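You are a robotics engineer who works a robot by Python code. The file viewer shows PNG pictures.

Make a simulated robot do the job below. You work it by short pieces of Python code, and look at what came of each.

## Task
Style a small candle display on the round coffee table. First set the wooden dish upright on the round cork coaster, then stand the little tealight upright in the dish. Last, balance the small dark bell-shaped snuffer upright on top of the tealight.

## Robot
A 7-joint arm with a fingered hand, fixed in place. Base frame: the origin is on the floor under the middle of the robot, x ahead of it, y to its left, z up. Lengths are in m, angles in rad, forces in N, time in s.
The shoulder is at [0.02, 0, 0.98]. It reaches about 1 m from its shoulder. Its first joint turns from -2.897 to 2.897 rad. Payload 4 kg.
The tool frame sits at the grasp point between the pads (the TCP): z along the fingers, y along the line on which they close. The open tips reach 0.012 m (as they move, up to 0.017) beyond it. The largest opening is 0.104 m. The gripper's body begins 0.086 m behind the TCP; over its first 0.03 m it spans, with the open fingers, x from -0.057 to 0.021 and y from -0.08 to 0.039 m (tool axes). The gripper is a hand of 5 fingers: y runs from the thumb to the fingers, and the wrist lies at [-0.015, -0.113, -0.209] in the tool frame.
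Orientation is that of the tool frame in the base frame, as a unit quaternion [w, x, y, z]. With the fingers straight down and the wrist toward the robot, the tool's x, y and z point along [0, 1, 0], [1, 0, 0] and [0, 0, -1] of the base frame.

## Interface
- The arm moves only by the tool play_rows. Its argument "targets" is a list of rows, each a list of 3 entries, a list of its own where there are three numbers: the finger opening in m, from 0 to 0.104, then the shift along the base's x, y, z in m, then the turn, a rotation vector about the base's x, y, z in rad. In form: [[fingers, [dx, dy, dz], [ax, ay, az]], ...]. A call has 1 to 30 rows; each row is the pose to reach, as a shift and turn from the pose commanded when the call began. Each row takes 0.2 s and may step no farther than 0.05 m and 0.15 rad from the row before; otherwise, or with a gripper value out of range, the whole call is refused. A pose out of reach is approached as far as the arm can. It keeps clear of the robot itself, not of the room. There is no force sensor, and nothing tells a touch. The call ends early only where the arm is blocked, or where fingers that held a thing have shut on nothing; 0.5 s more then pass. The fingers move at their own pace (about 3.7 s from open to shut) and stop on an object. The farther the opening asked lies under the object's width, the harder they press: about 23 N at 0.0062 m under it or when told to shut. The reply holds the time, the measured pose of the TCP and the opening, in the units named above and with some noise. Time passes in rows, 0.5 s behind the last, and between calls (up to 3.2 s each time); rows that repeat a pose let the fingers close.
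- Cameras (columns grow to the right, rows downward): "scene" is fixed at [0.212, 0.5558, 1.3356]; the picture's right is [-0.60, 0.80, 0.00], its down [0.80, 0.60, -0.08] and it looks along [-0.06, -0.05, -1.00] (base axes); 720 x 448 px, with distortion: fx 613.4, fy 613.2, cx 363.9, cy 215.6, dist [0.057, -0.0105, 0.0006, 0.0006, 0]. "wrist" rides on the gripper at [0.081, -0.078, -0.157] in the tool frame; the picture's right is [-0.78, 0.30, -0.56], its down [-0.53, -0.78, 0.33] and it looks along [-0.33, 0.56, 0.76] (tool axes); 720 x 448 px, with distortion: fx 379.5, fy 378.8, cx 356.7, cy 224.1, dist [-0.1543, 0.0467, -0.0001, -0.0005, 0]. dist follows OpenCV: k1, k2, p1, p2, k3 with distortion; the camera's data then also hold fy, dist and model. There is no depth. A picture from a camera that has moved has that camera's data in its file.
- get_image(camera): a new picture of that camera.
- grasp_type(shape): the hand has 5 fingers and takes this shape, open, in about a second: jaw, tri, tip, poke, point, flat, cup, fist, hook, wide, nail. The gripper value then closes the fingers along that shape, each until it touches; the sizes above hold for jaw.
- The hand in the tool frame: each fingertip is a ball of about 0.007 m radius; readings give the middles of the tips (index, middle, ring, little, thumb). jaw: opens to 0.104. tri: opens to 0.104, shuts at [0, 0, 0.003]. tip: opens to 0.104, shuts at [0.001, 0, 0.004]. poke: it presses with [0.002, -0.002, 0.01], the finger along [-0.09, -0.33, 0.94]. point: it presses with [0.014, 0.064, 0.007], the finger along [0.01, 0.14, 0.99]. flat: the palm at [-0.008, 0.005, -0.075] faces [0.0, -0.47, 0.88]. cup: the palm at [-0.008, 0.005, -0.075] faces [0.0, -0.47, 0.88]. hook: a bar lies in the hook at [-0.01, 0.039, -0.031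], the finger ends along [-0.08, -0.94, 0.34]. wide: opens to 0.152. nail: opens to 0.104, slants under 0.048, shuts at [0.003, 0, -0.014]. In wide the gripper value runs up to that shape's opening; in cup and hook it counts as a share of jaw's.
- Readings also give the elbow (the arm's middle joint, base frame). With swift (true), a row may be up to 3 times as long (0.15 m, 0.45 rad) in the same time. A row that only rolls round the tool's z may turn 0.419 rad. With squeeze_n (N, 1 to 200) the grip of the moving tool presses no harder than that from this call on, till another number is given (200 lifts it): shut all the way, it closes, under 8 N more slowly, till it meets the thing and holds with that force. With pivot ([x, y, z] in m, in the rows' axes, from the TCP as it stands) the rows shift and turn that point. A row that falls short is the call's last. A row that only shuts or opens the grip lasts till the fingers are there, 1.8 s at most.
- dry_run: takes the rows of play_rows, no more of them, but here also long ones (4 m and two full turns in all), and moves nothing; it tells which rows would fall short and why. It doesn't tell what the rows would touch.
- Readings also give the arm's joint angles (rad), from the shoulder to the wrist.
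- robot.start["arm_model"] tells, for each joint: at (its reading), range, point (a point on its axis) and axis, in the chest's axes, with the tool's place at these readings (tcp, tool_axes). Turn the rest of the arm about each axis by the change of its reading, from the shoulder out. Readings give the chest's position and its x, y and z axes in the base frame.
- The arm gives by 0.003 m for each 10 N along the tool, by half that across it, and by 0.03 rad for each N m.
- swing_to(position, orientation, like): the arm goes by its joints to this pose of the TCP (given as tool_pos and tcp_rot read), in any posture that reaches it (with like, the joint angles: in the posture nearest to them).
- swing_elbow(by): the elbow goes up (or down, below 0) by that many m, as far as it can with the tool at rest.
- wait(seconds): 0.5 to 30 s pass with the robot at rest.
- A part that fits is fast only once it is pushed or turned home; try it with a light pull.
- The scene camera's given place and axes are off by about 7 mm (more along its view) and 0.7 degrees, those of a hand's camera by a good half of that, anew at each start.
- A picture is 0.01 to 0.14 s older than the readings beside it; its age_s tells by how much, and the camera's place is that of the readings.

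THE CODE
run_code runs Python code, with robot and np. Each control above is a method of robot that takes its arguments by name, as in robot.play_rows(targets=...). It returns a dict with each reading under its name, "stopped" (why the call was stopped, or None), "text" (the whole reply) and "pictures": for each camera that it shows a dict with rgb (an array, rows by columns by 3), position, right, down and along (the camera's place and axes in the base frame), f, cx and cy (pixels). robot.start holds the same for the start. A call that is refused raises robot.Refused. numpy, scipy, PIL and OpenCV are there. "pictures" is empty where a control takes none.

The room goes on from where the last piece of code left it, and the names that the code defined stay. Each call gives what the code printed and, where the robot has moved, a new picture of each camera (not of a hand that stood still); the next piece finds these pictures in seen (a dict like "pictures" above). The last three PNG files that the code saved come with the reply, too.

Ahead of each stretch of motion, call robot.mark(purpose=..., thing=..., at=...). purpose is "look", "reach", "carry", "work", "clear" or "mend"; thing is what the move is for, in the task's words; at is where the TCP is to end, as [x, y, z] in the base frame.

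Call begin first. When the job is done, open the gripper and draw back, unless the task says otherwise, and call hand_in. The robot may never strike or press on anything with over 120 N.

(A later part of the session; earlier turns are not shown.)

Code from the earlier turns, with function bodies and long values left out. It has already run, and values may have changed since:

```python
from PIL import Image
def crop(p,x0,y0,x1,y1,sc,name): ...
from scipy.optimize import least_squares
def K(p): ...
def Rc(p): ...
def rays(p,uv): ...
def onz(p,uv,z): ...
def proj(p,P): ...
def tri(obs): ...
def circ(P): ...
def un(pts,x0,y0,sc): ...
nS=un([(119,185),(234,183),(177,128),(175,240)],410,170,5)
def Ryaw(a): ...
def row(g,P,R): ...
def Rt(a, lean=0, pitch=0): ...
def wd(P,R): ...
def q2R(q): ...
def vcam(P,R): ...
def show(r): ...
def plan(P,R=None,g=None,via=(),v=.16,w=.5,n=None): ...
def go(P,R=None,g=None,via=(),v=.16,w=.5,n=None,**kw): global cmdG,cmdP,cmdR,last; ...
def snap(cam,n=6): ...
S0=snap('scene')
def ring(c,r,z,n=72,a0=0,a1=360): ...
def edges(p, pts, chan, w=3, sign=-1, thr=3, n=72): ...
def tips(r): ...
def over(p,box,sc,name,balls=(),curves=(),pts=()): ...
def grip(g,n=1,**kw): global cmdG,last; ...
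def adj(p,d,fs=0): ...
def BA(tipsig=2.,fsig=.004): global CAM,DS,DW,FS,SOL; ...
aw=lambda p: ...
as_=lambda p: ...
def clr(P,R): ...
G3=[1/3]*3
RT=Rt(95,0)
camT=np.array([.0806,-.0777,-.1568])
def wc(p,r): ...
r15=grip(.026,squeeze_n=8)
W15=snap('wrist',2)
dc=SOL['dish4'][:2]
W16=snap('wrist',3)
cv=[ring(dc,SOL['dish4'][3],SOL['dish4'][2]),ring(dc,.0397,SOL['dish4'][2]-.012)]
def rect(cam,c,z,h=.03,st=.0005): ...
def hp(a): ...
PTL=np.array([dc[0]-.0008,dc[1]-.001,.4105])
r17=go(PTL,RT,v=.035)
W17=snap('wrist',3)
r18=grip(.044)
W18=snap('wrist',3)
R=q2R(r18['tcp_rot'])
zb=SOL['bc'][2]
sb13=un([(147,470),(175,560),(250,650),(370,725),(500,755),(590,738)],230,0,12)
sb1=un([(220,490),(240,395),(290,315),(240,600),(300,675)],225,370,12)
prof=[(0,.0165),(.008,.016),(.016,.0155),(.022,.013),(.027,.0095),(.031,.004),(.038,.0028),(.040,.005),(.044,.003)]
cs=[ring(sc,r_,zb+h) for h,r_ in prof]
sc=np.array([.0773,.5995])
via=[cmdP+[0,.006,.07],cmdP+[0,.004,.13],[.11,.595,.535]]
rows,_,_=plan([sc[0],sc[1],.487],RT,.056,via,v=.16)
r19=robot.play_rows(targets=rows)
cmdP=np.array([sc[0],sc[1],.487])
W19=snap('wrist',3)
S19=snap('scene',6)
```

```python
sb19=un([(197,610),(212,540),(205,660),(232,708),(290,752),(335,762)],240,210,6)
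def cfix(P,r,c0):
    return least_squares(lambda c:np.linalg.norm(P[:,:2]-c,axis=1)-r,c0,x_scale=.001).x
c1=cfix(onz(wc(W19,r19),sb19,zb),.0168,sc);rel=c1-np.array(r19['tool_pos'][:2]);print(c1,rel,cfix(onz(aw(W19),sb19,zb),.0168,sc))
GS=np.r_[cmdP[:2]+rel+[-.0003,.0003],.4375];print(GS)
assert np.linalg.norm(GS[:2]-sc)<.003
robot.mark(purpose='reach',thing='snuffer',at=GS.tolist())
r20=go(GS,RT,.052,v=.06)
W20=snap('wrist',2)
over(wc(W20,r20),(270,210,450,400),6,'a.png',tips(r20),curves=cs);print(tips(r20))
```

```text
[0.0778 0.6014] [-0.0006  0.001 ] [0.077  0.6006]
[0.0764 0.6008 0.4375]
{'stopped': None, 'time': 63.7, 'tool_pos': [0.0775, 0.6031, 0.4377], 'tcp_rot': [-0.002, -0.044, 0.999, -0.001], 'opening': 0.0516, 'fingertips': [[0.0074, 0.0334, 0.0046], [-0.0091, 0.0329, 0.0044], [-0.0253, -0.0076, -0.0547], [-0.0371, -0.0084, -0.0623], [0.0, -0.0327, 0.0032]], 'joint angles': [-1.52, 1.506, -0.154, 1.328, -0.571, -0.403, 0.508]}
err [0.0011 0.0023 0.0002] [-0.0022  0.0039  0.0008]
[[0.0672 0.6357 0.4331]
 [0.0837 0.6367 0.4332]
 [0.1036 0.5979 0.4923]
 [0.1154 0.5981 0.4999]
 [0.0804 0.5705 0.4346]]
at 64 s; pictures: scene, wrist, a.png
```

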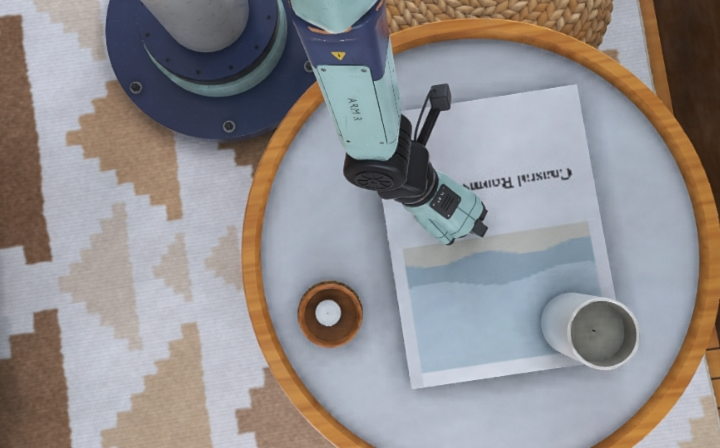

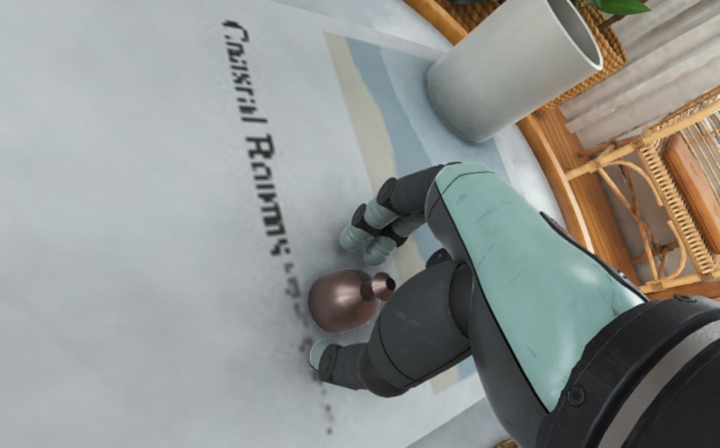

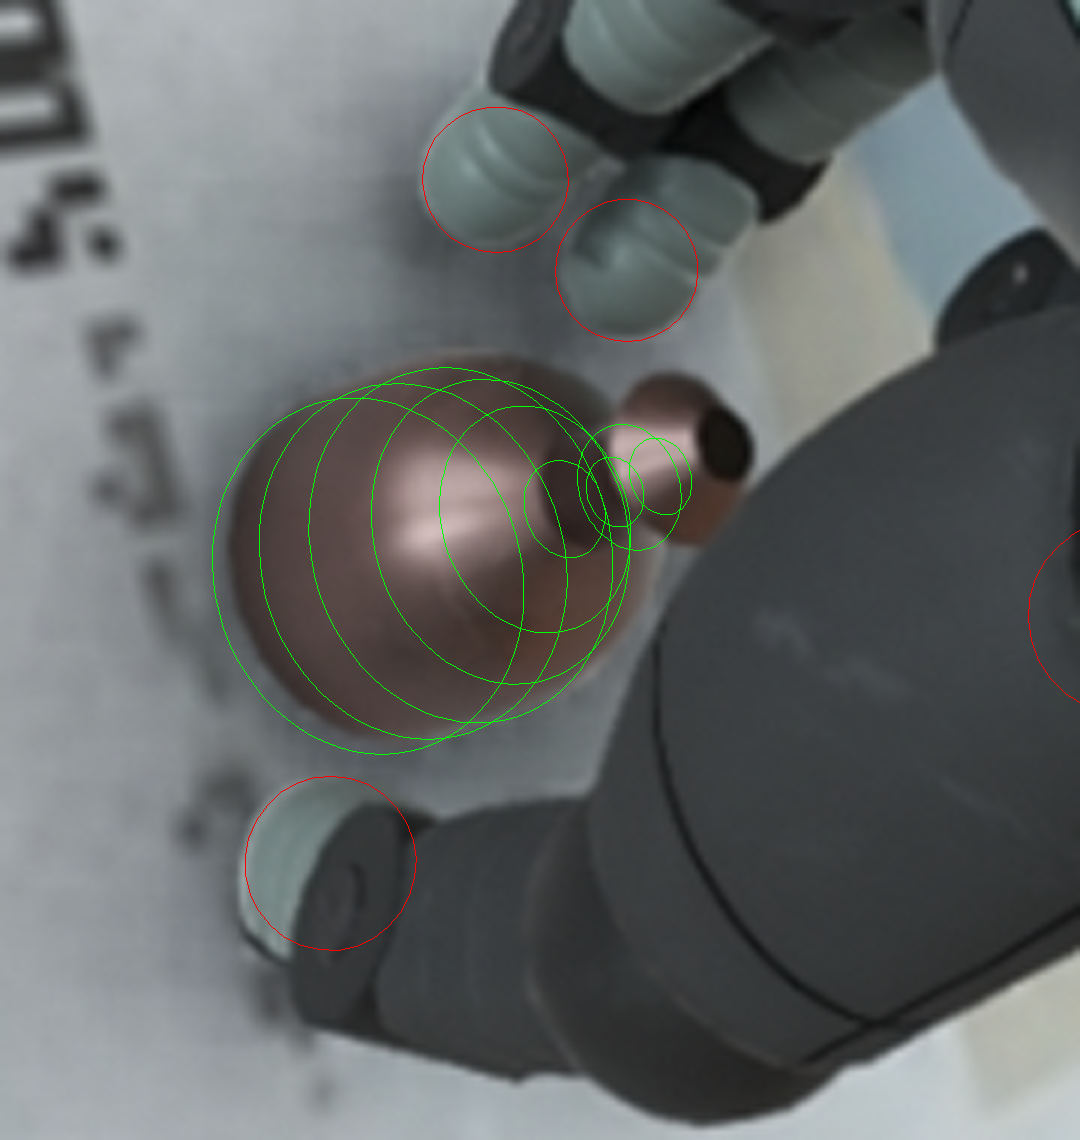

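```python
r21=grip(.021,squeeze_n=8)
W21=snap('wrist',3)
crop(W21,270,210,450,400,6,'a.png');print(tips(r21));print('tcp from camera',W21['position']-q2R(r21['tcp_rot'])@camT)
e=edges(S19,un([(362,540),(408,428),(520,381),(632,428),(678,540),(632,652),(520,698),(408,652)],285,268,12),G3,thr=5,w=2,n=36)
tc=circ(onz(as_(S19),e,.415));print(tc);tc=tc[0]
```

```text
{'stopped': None, 'time': 65.2, 'tool_pos': [0.0775, 0.6032, 0.4376], 'tcp_rot': [-0.002, -0.044, 0.999, -0.001], 'opening': 0.026, 'fingertips': [[0.0094, 0.0189, 0.0037], [-0.0089, 0.019, 0.0042], [-0.0237, -0.007, -0.0619], [-0.0362, -0.0071, -0.0674], [-0.0002, -0.0215, 0.0032]], 'joint angles': [-1.522, 1.506, -0.155, 1.328, -0.569, -0.403, 0.508]}
err [0.0011 0.0024 0.0001]
[[0.0665 0.6212 0.4339]
 [0.0847 0.6229 0.4333]
 [0.102  0.5984 0.4994]
 [0.1144 0.5995 0.5049]
 [0.0796 0.5818 0.4344]]
tcp from camera [0.075  0.6015 0.4372]
(array([0.3065, 0.5538]), np.float64(0.01894138464267499), np.float64(0.0002118411683063091))
at 65 s; pictures: scene, wrist, a.png
```

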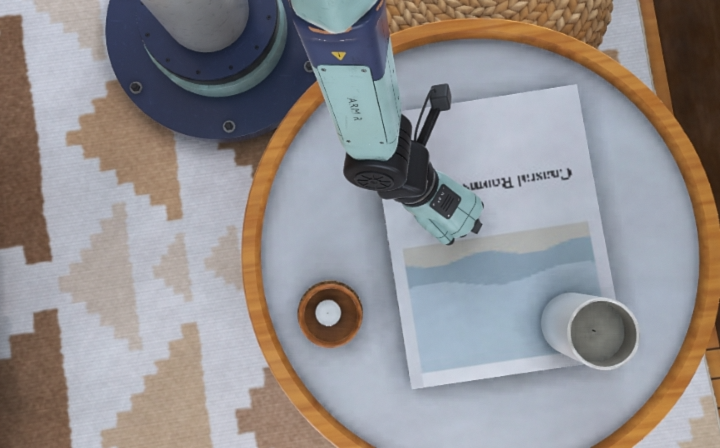

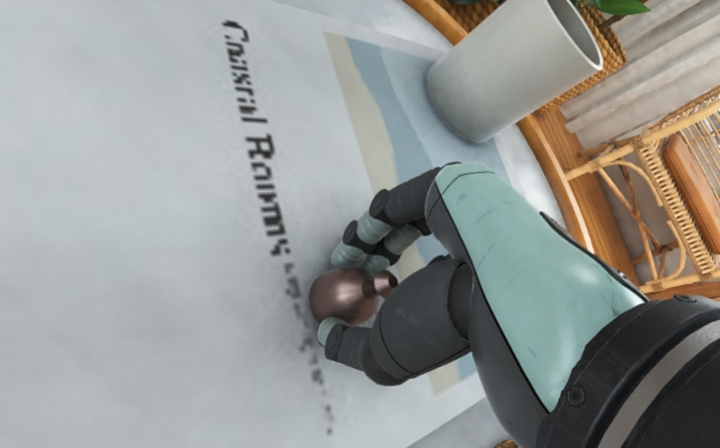

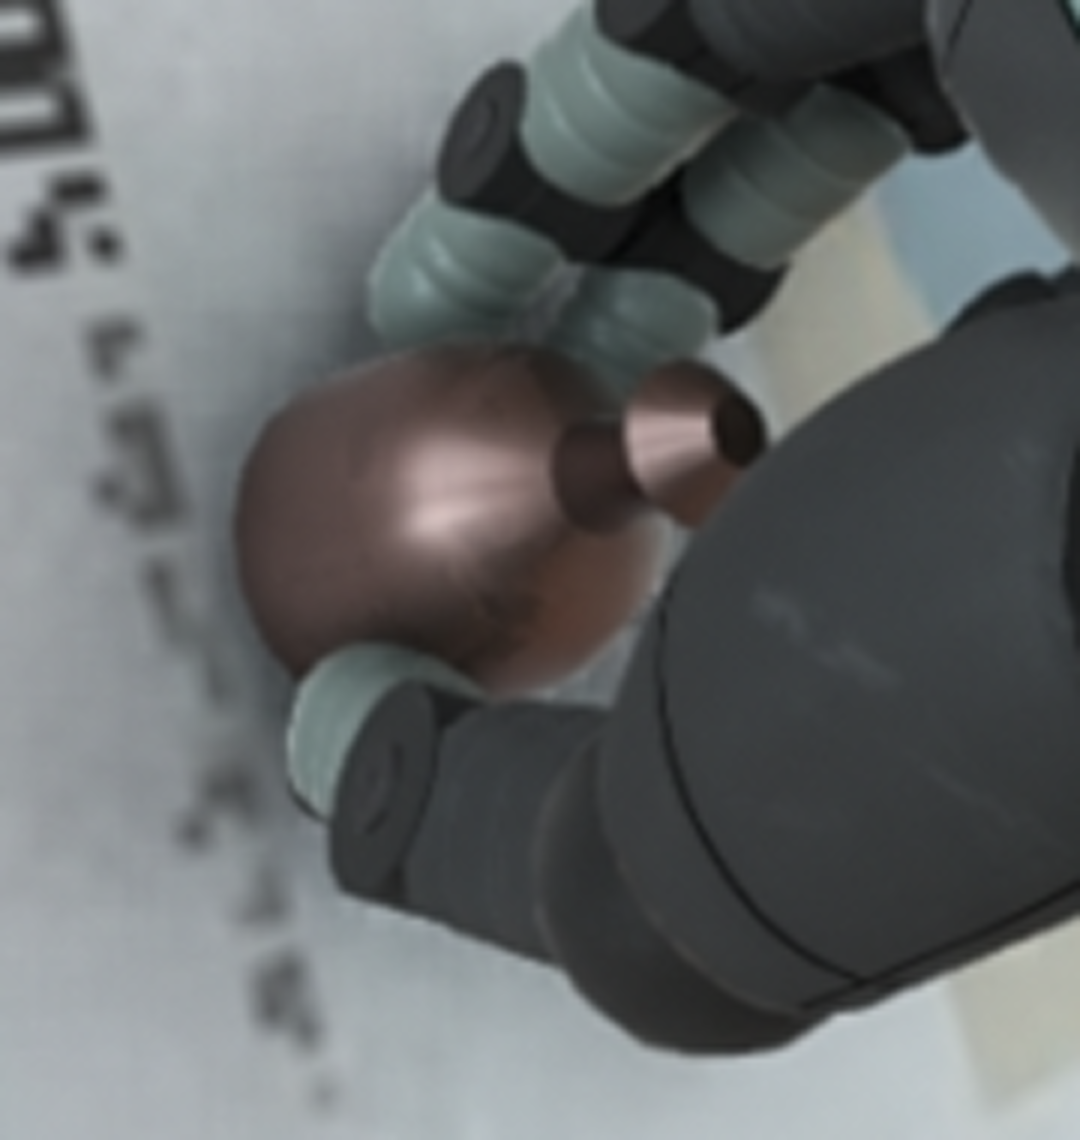

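```python
robot.mark(purpose='carry',thing='snuffer',at=[tc[0],tc[1],.43])
r22=go([tc[0],tc[1],.468],RT,via=[cmdP+[0,0,.085],[tc[0]-.03,tc[1]+.005,.525]],v=.15)
W22=snap('wrist',4);S22=snap('scene',2)
crop(W22,270,210,450,400,6,'a.png')
over(wc(W22,r22),(240,230,400,390),7,'b.png',curves=[ring(tc,.019,.415)])
print('tcp from camera',W22['position']-q2R(r22['tcp_rot'])@camT)
```

```text
{'stopped': None, 'time': 68.5, 'tool_pos': [0.3056, 0.5546, 0.4659], 'tcp_rot': [-0.002, -0.044, 0.999, -0.001], 'opening': 0.025, 'fingertips': [[0.0094, 0.0189, 0.0037], [-0.0089, 0.019, 0.0042], [-0.0257, -0.0057, -0.0653], [-0.037, -0.0061, -0.0711], [-0.0002, -0.0215, 0.0032]], 'joint angles': [-1.042, 1.471, -0.124, 1.232, -1.314, -0.485, 0.827]}
err [-0.0009  0.0008 -0.0021] [-0.0022  0.0039  0.0008]
tcp from camera [0.3056 0.555  0.4669]
at 68 s; pictures: scene, wrist, a.png, b.png
```

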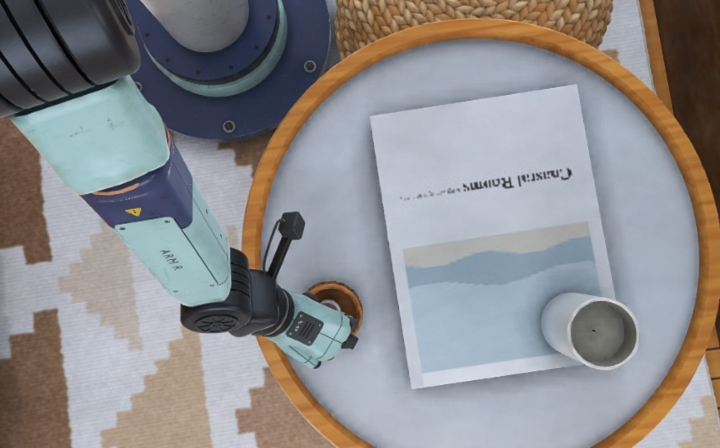

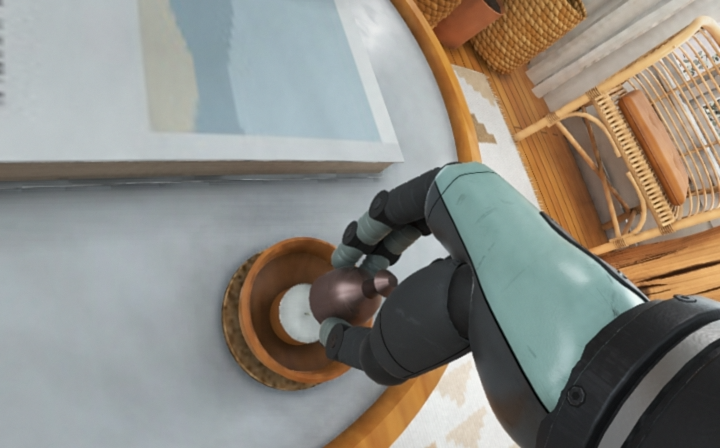

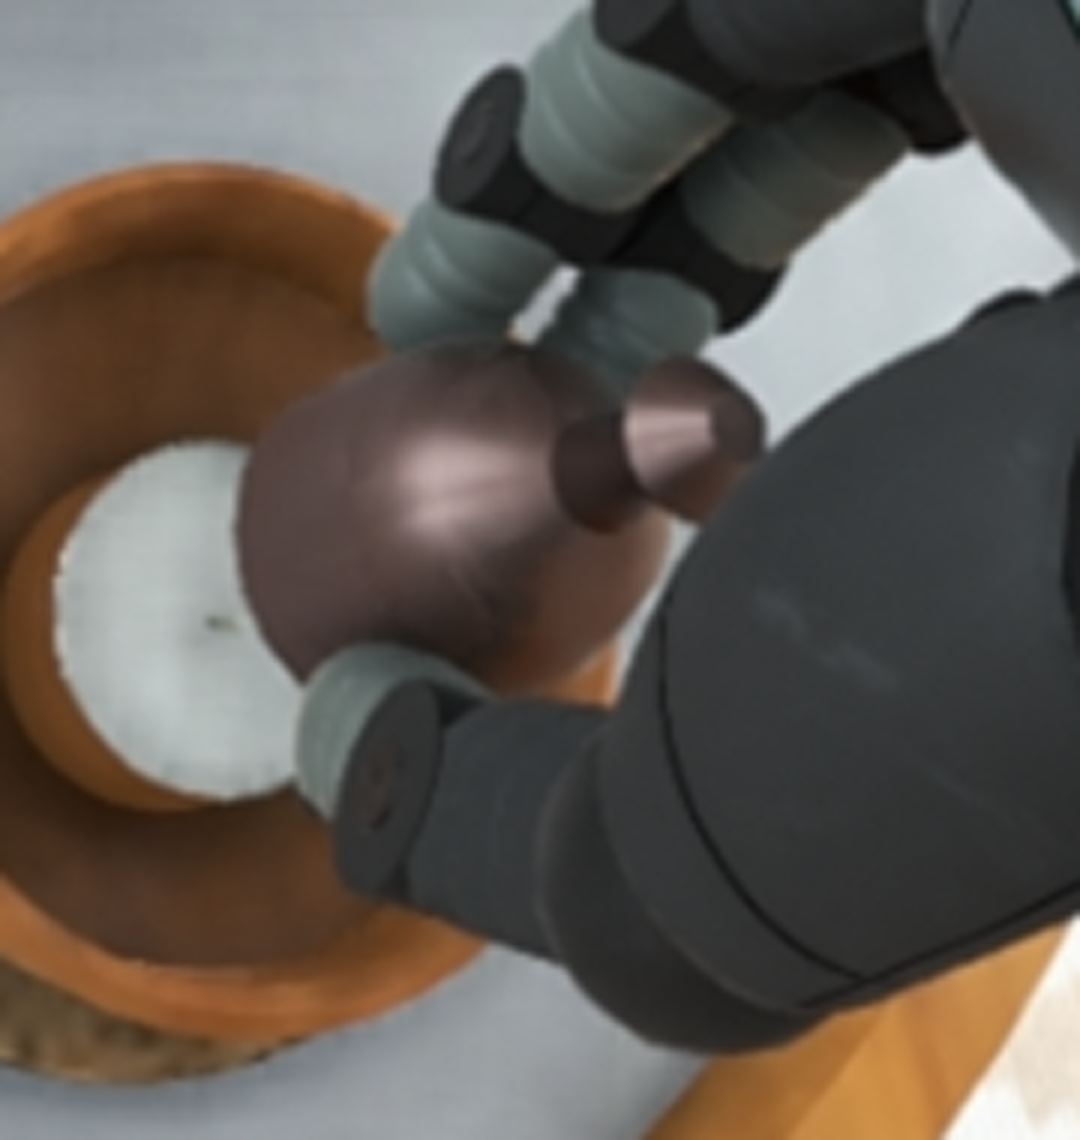

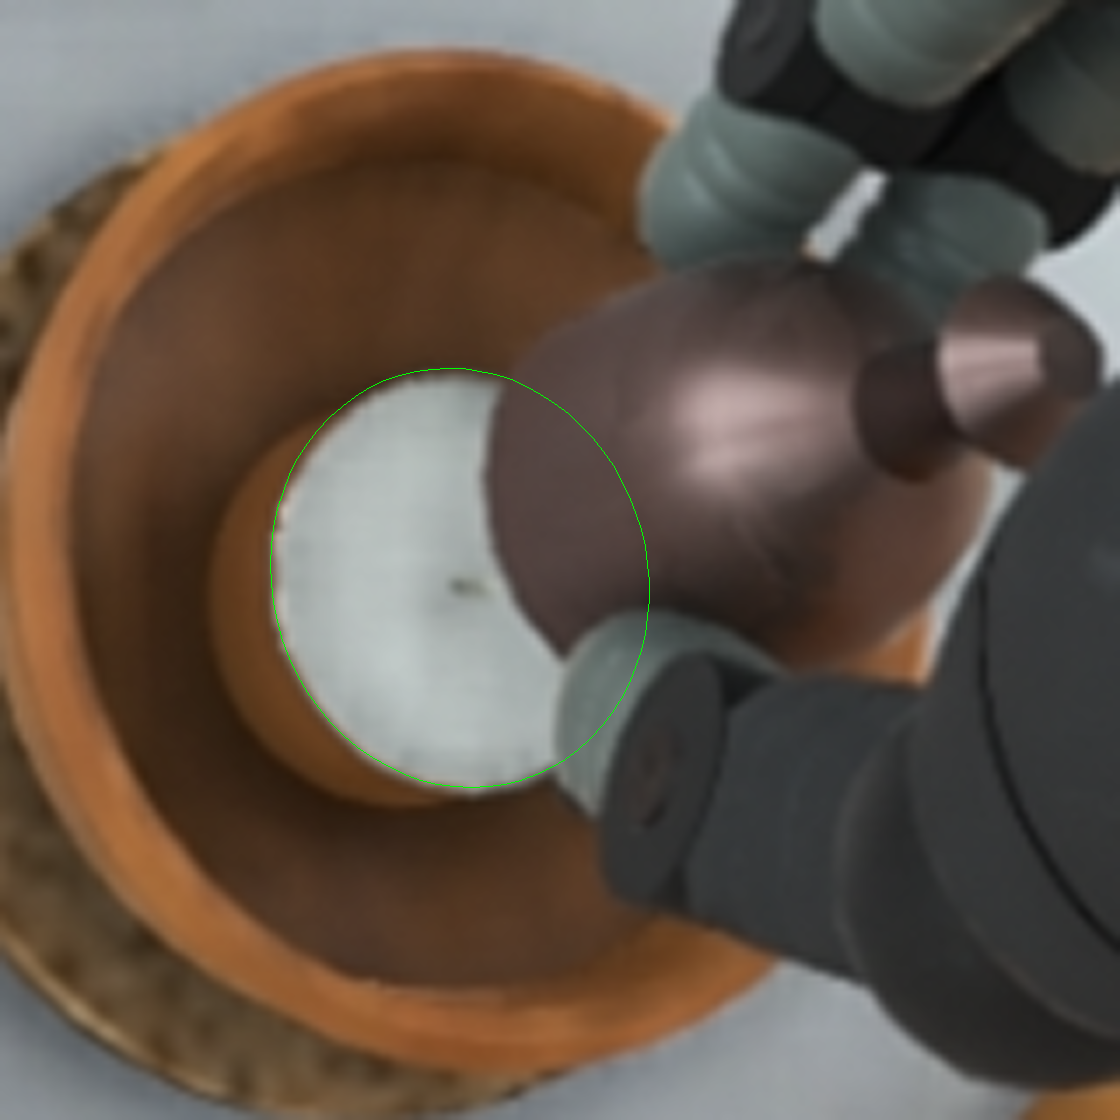

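```python
c22=wc(W22,r22);T=np.array(r22['tool_pos'])
sbH=un([(483,470),(492,410),(510,375),(490,540),(515,605),(555,655)],240,230,7)
tl=un([(276,560),(295,465),(360,398),(450,375),(300,680),(370,760),(465,791),(540,772)],240,230,7)
cS_=cfix(onz(c22,sbH,T[2]-.0146),.0168,T[:2]);cT_=cfix(onz(c22,tl,.415),.0189,T[:2])
print(cS_-T[:2],cT_-T[:2],circ(onz(c22,tl,.415)))
print('knob top',[onz(c22,un([(1070,360)],240,230,7),T[2]-.0146+h)[0]-T for h in(.046,.048)])
d=cT_-cS_;print(d);assert np.linalg.norm(d)<.004
PS=np.r_[cmdP[:2]+d,.4285]
robot.mark(purpose='carry',thing='snuffer',at=PS.tolist())
r23=go(PS+[0,0,.008],RT,v=.04)
W23=snap('wrist',4)
T=np.array(r23['tool_pos'])
over(wc(W23,r23),(280,255,380,355),11,'b.png',curves=[ring(cT_,.019,.415),ring(T[:2]+cS_-np.array(r22['tool_pos'][:2]),.0168,T[2]-.0146)]);crop(W23,280,255,380,355,11,'a.png')
print('tcp from camera',W23['position']-q2R(r23['tcp_rot'])@camT)
```

```text
[ 0.0008 -0.0002] [ 0.0012 -0.001 ] (array([0.3067, 0.5535]), np.float64(0.018781620150791458), np.float64(0.00019253555234568915))
knob top [array([0.0036, 0.0028, 0.0314]), array([0.0024, 0.0015, 0.0334])]
[ 0.0004 -0.0008]
{'stopped': None, 'time': 70.0, 'tool_pos': [0.3078, 0.5547, 0.437], 'tcp_rot': [-0.002, -0.044, 0.999, -0.001], 'opening': 0.024, 'fingertips': [[0.0094, 0.0189, 0.0037], [-0.0089, 0.019, 0.0042], [-0.0252, -0.0055, -0.066], [-0.037, -0.0061, -0.0711], [0.0012, -0.0208, 0.0026]], 'joint angles': [-1.031, 1.548, -0.117, 1.159, -1.302, -0.48, 0.81]}
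err [0.0009 0.0017 0.0005] [-0.0022  0.0039  0.0008]
tcp from camera [0.3068 0.5542 0.4364]
at 70 s; pictures: scene, wrist, b.png, a.png
```

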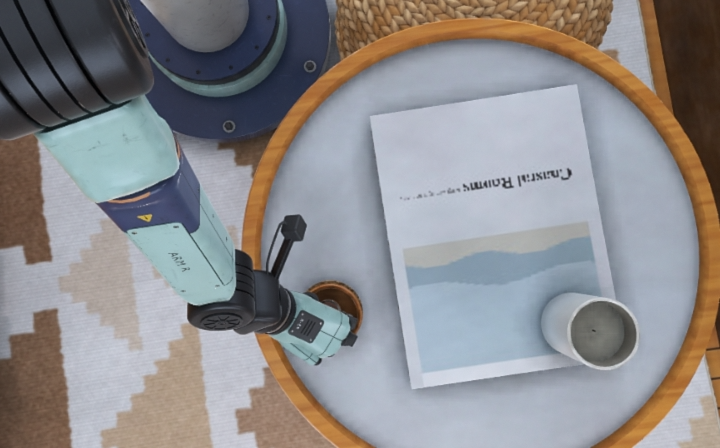

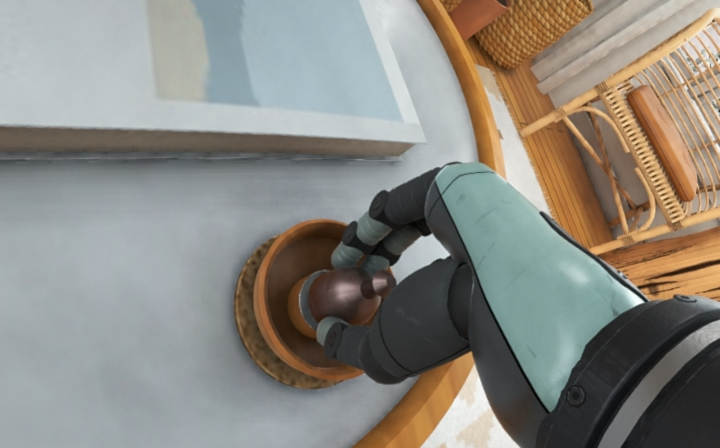

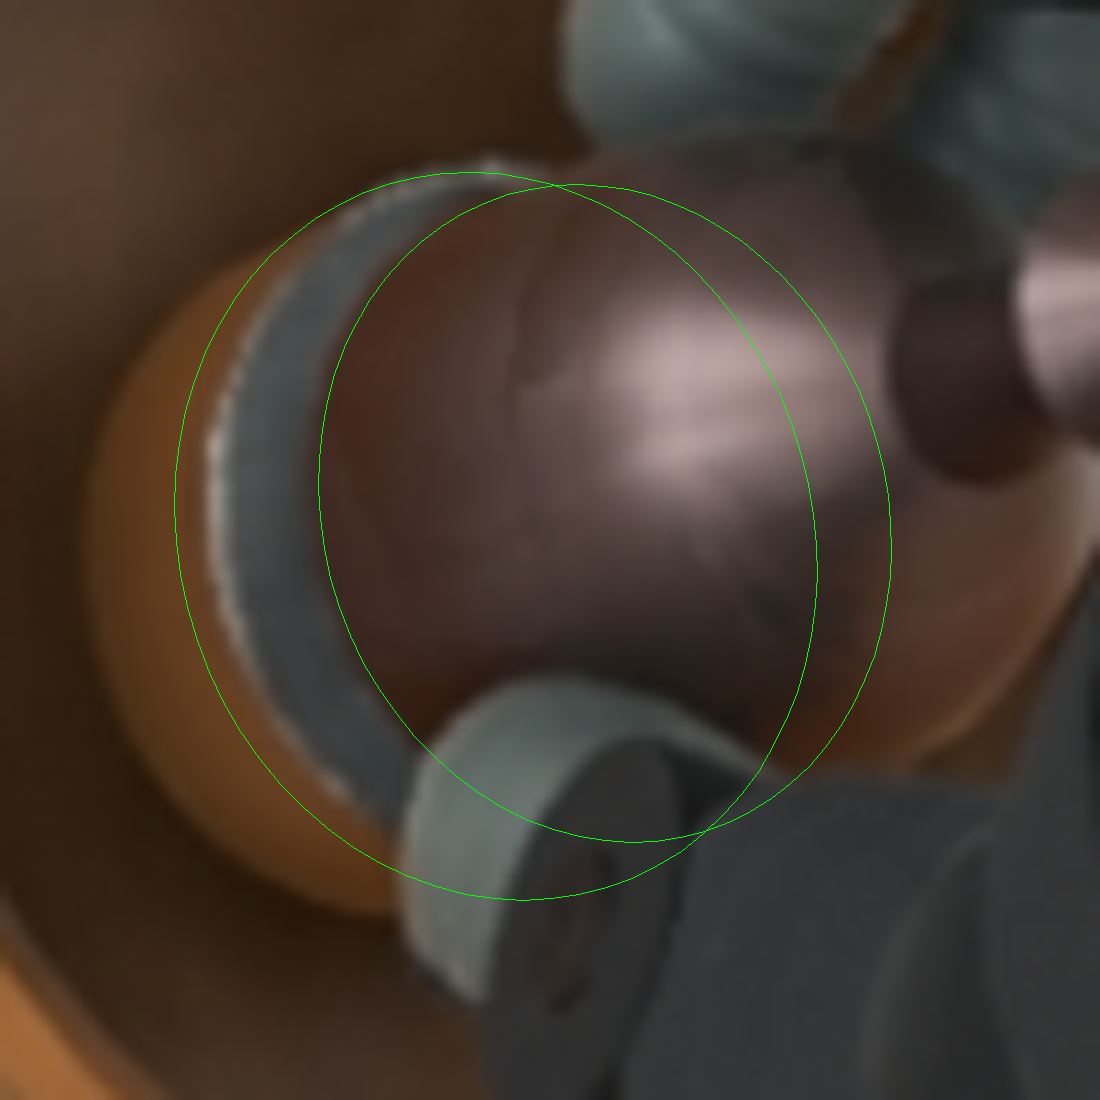

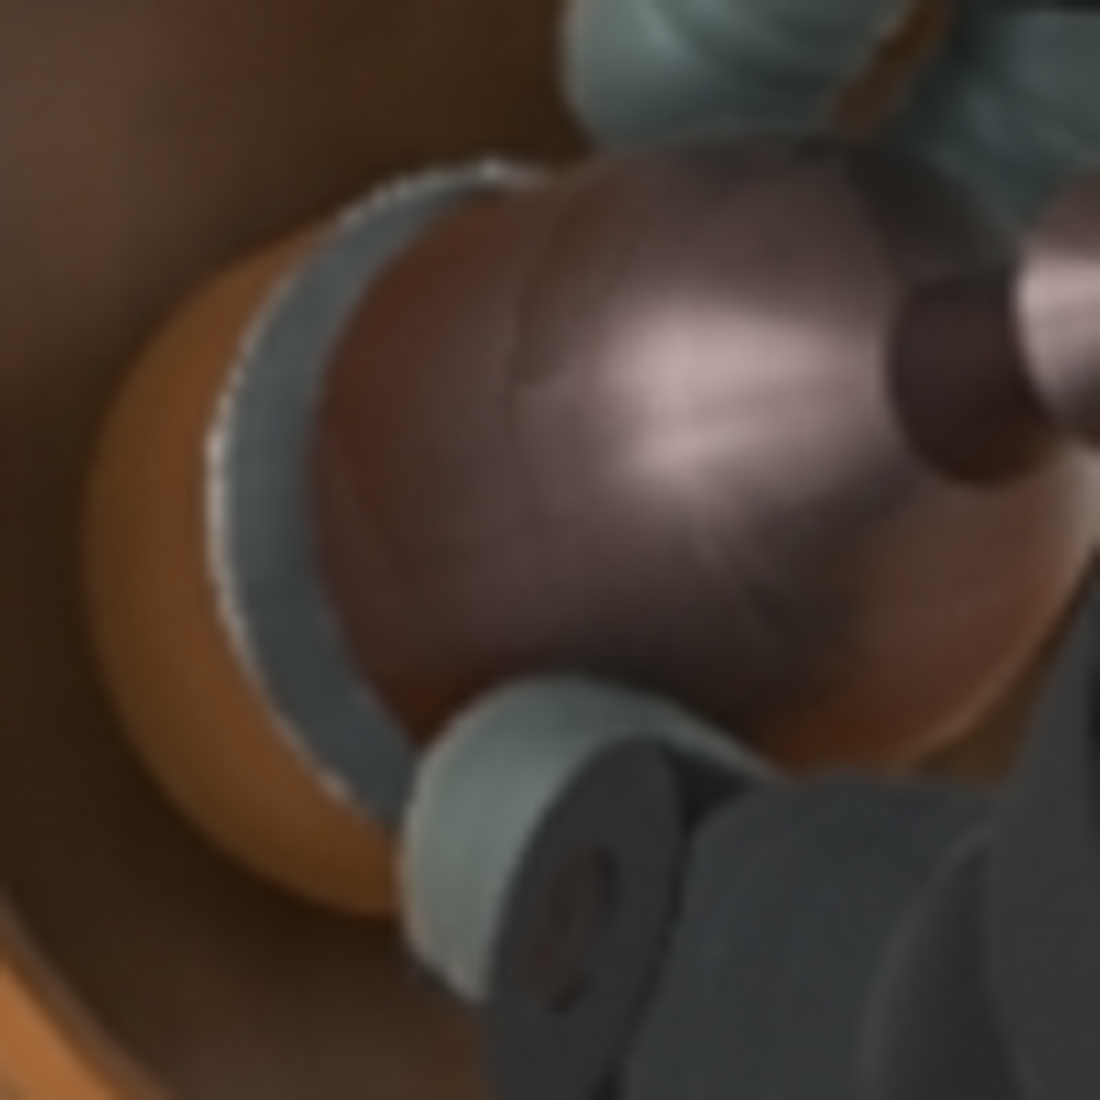

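```python
c23=wc(W23,r23)
sbH=un([(308,480),(322,370),(370,275),(440,215),(320,580),(360,680),(410,745)],280,255,11)
tl=un([(212,490),(232,370),(300,255),(400,182),(490,166),(225,610),(270,715),(340,797)],280,255,11)
cS_=cfix(onz(c23,sbH,T[2]-.0146),.0168,T[:2]);cT_=cfix(onz(c23,tl,.4155),.0189,T[:2])
d=cT_-cS_;print(d,cS_-T[:2]);assert np.linalg.norm(d)<.003
PS=np.r_[cmdP[:2]+d*.8,.428]
robot.mark(purpose='carry',thing='snuffer',at=PS.tolist())
r24=go(PS,RT,n=4)
W24=snap('wrist',3)
crop(W24,280,255,400,355,9,'a.png');crop(W23,280,255,400,355,9,'b.png')
print('tcp from camera',W24['position']-q2R(r24['tcp_rot'])@camT)
```

```text
[0.     0.0005] [ 0.0001 -0.0005]
{'stopped': None, 'time': 71.0, 'tool_pos': [0.3067, 0.5529, 0.431], 'tcp_rot': [-0.002, -0.044, 0.999, 0.0], 'opening': 0.0252, 'fingertips': [[0.0094, 0.0189, 0.0037], [-0.0091, 0.0179, 0.0028], [-0.0252, -0.0055, -0.066], [-0.037, -0.0061, -0.0711], [0.001, -0.0216, 0.0043]], 'joint angles': [-1.03, 1.564, -0.115, 1.143, -1.3, -0.48, 0.808]}
err [-0.0003 -0.0005  0.003 ] [-0.0002  0.004   0.0008]
tcp from camera [0.3067 0.554  0.4291]
at 71 s; pictures: scene, wrist, a.png, b.png
```

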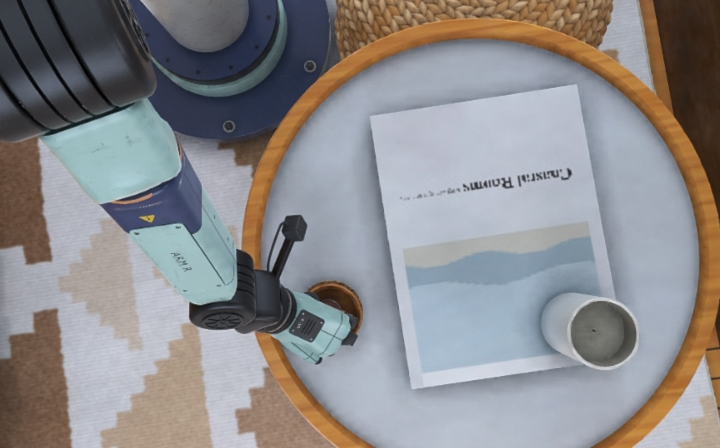

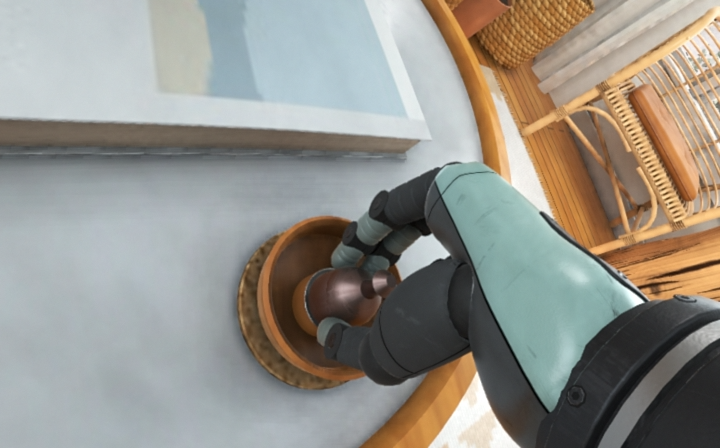

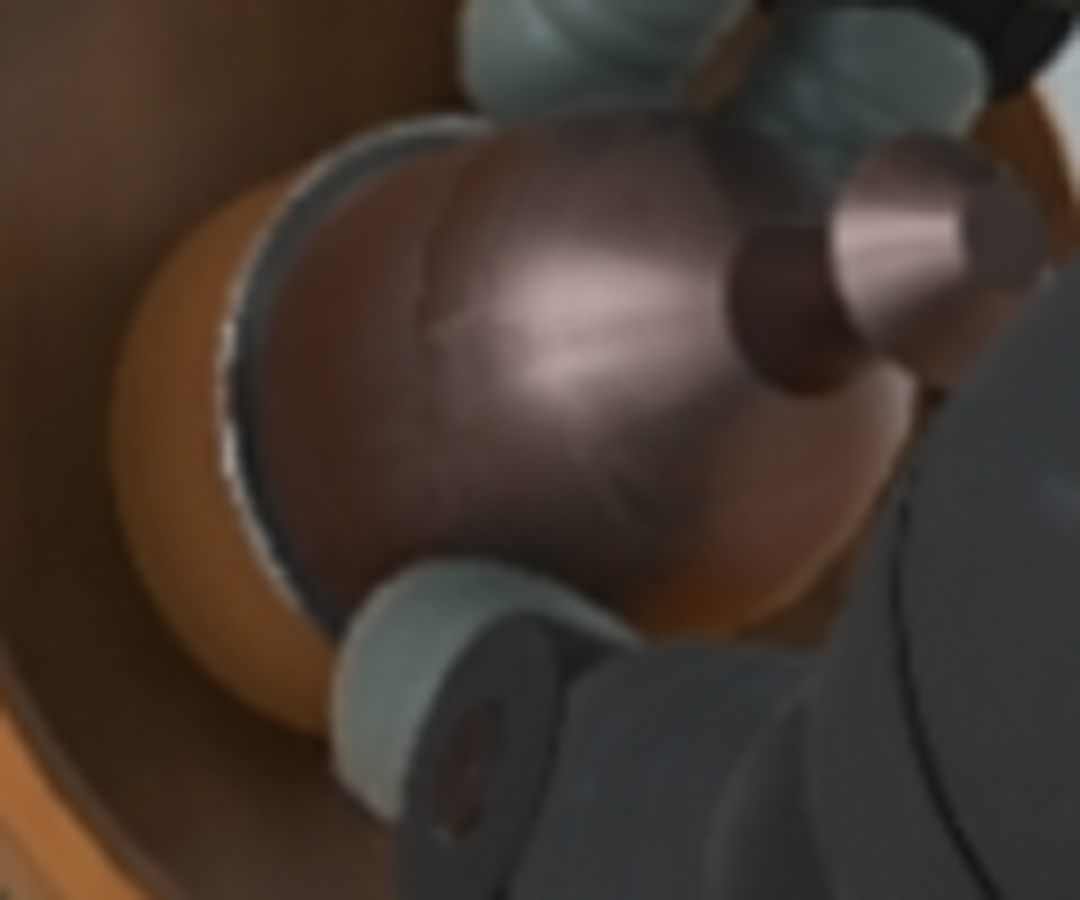

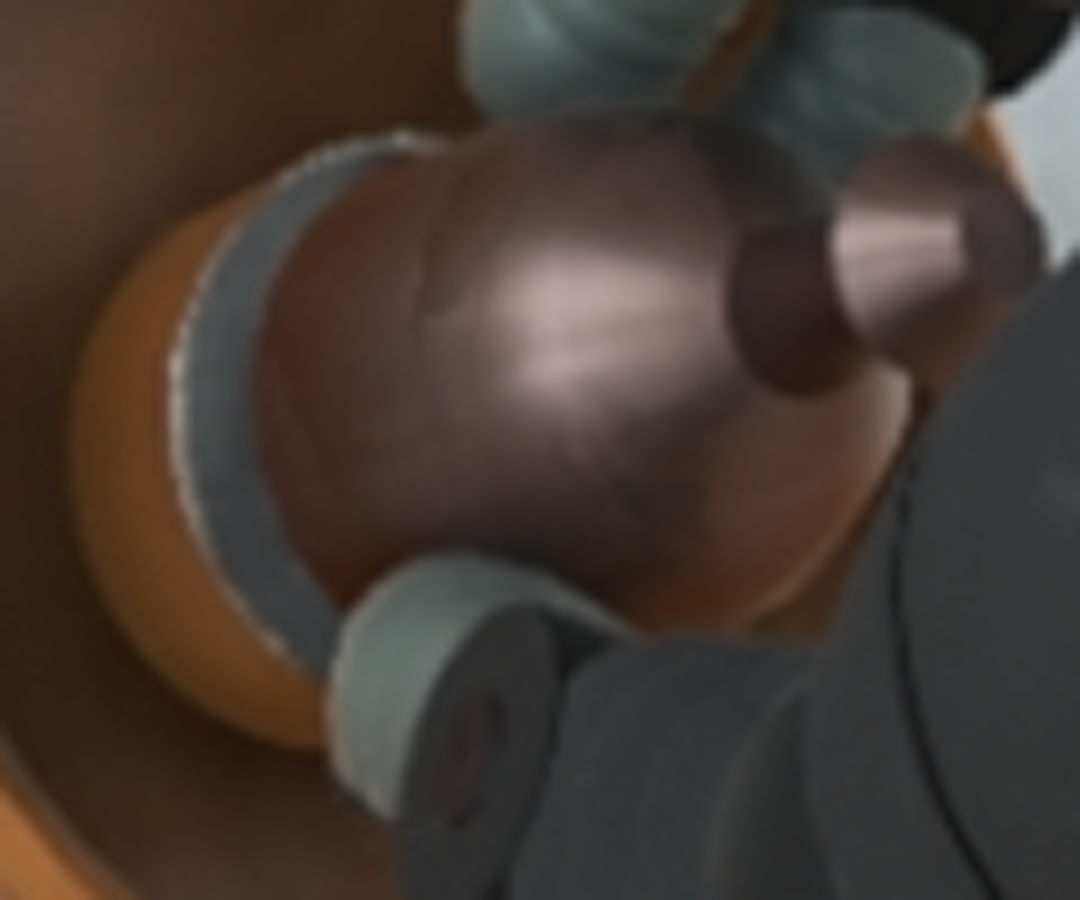

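```python
robot.mark(purpose='clear',thing='snuffer',at=(PS+[0,0,.002]).tolist())
r25=go(PS+[0,0,.002],RT,.042,n=5)
W25=snap('wrist',3)
crop(W25,270,235,410,375,8,'a.png')
```

```text
{'stopped': None, 'time': 72.8, 'tool_pos': [0.3068, 0.5529, 0.4306], 'tcp_rot': [-0.002, -0.043, 0.999, -0.001], 'opening': 0.0427, 'fingertips': [[0.0086, 0.0285, 0.0037], [-0.0084, 0.0281, 0.0039], [-0.0253, -0.0084, -0.0548], [-0.0356, -0.0085, -0.0614], [-0.0003, -0.0304, 0.0028]], 'joint angles': [-1.03, 1.566, -0.115, 1.141, -1.302, -0.478, 0.81]}
err [-0.0002 -0.0005  0.0006] [-0.0022  0.0039 -0.0012]
at 73 s; pictures: scene, wrist, a.png
```

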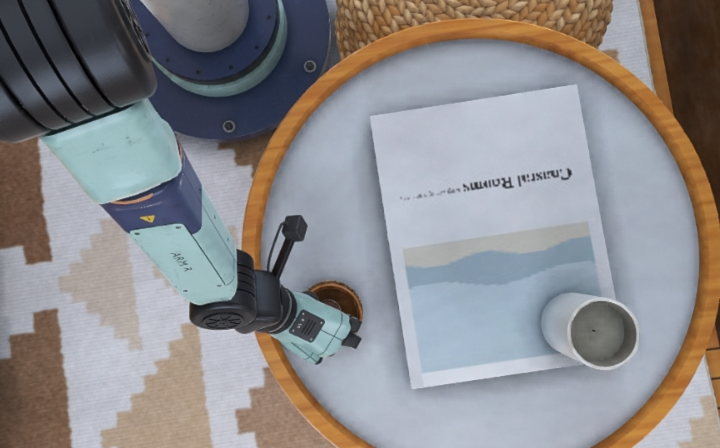

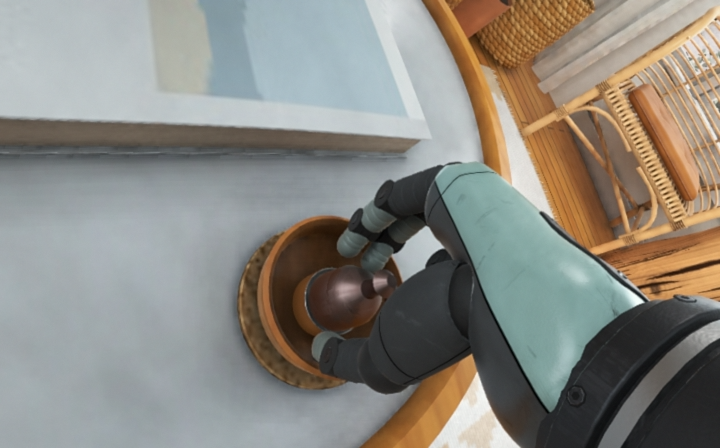

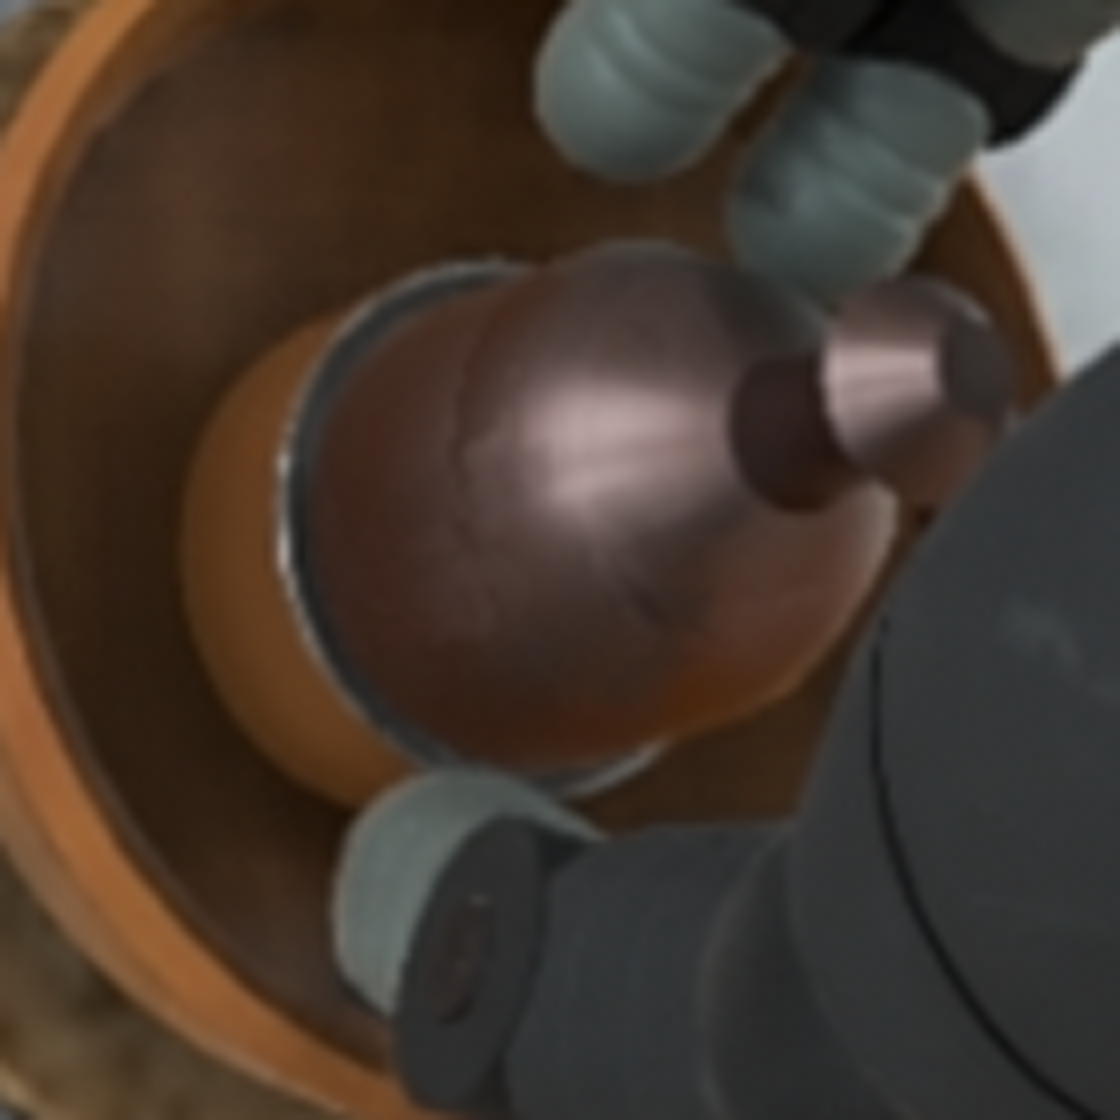

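```python
END=np.array([.29,.46,.60])
robot.mark(purpose='clear',thing='snuffer',at=END.tolist())
rows,_,_=plan(END,RT,.104,[cmdP+[0,0,.08],cmdP+[0,0,.13],cmdP+[0,0,.165]],v=.12)
for q in rows:
    if q[1][2]<.012: q[0]=.042
r26=robot.play_rows(targets=rows);cmdP=END;cmdG=.104;show(r26)
W26=snap('wrist',3);S26=snap('scene',4)
u=proj(wc(W26,r26),[tc[0],tc[1],.42])[0].astype(int)
crop(W26,u[0]-65,u[1]-65,u[0]+65,u[1]+65,8,'a.png');crop(S26,285,268,375,358,10,'b.png')
Image.fromarray(np.clip(np.abs(S26['rgb'].astype(int)-S0['rgb'])*3,0,255).astype(np.uint8)).save('c.png')
```

```text
{'stopped': None, 'time': 76.2, 'tool_pos': [0.2894, 0.4615, 0.5999], 'tcp_rot': [-0.002, -0.043, 0.999, -0.001], 'opening': 0.0964, 'fingertips': [[0.0098, 0.059, 0.0034], [-0.0086, 0.0584, 0.0039], [-0.0253, -0.0084, -0.0548], [-0.0356, -0.0085, -0.0614], [0.0002, -0.0586, 0.0003]], 'joint angles': [-1.011, 1.066, -0.175, 1.747, -1.234, -0.581, 0.637]}
at 77 s; pictures: scene, wrist, a.png, b.png, c.png
```

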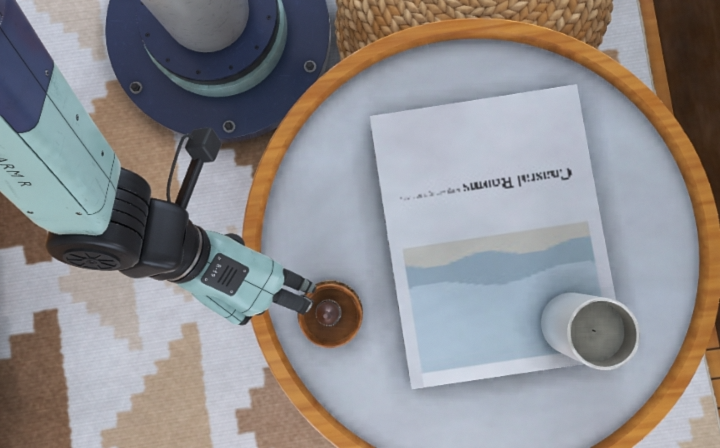

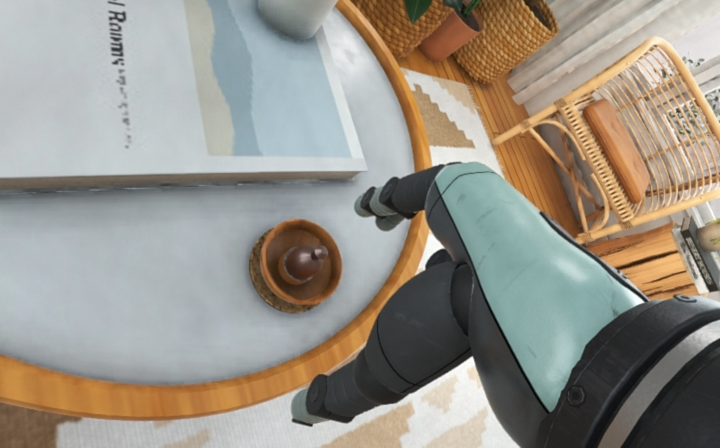

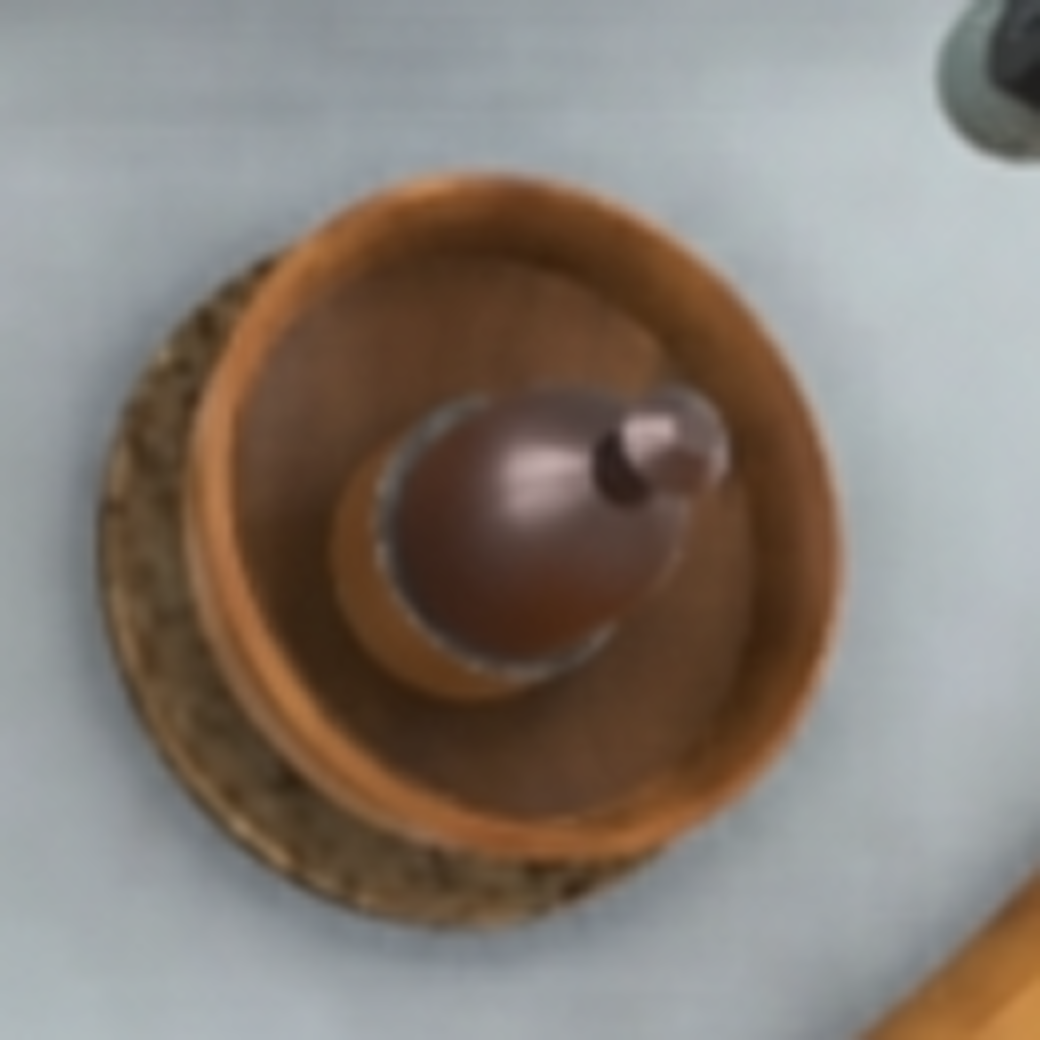

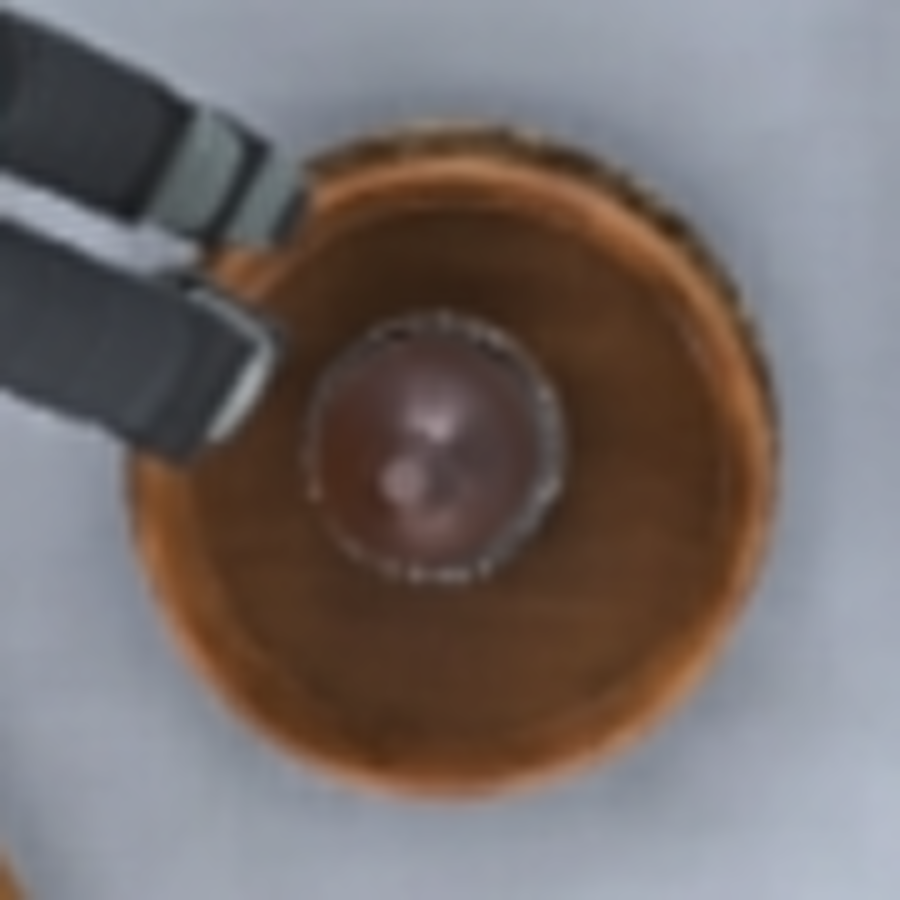

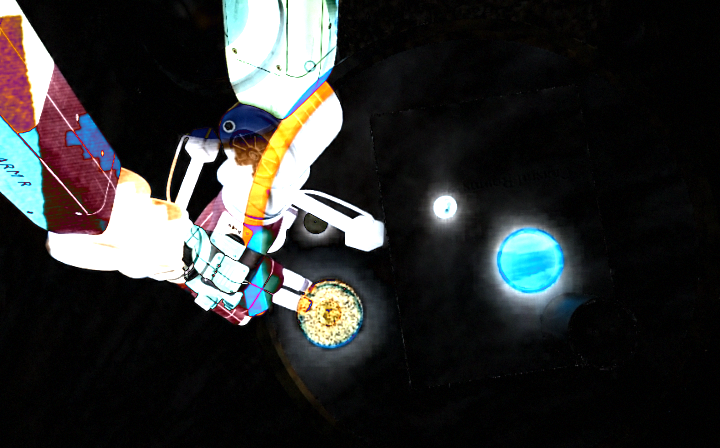

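Request:
hand_in()

```text
Handed in.
```

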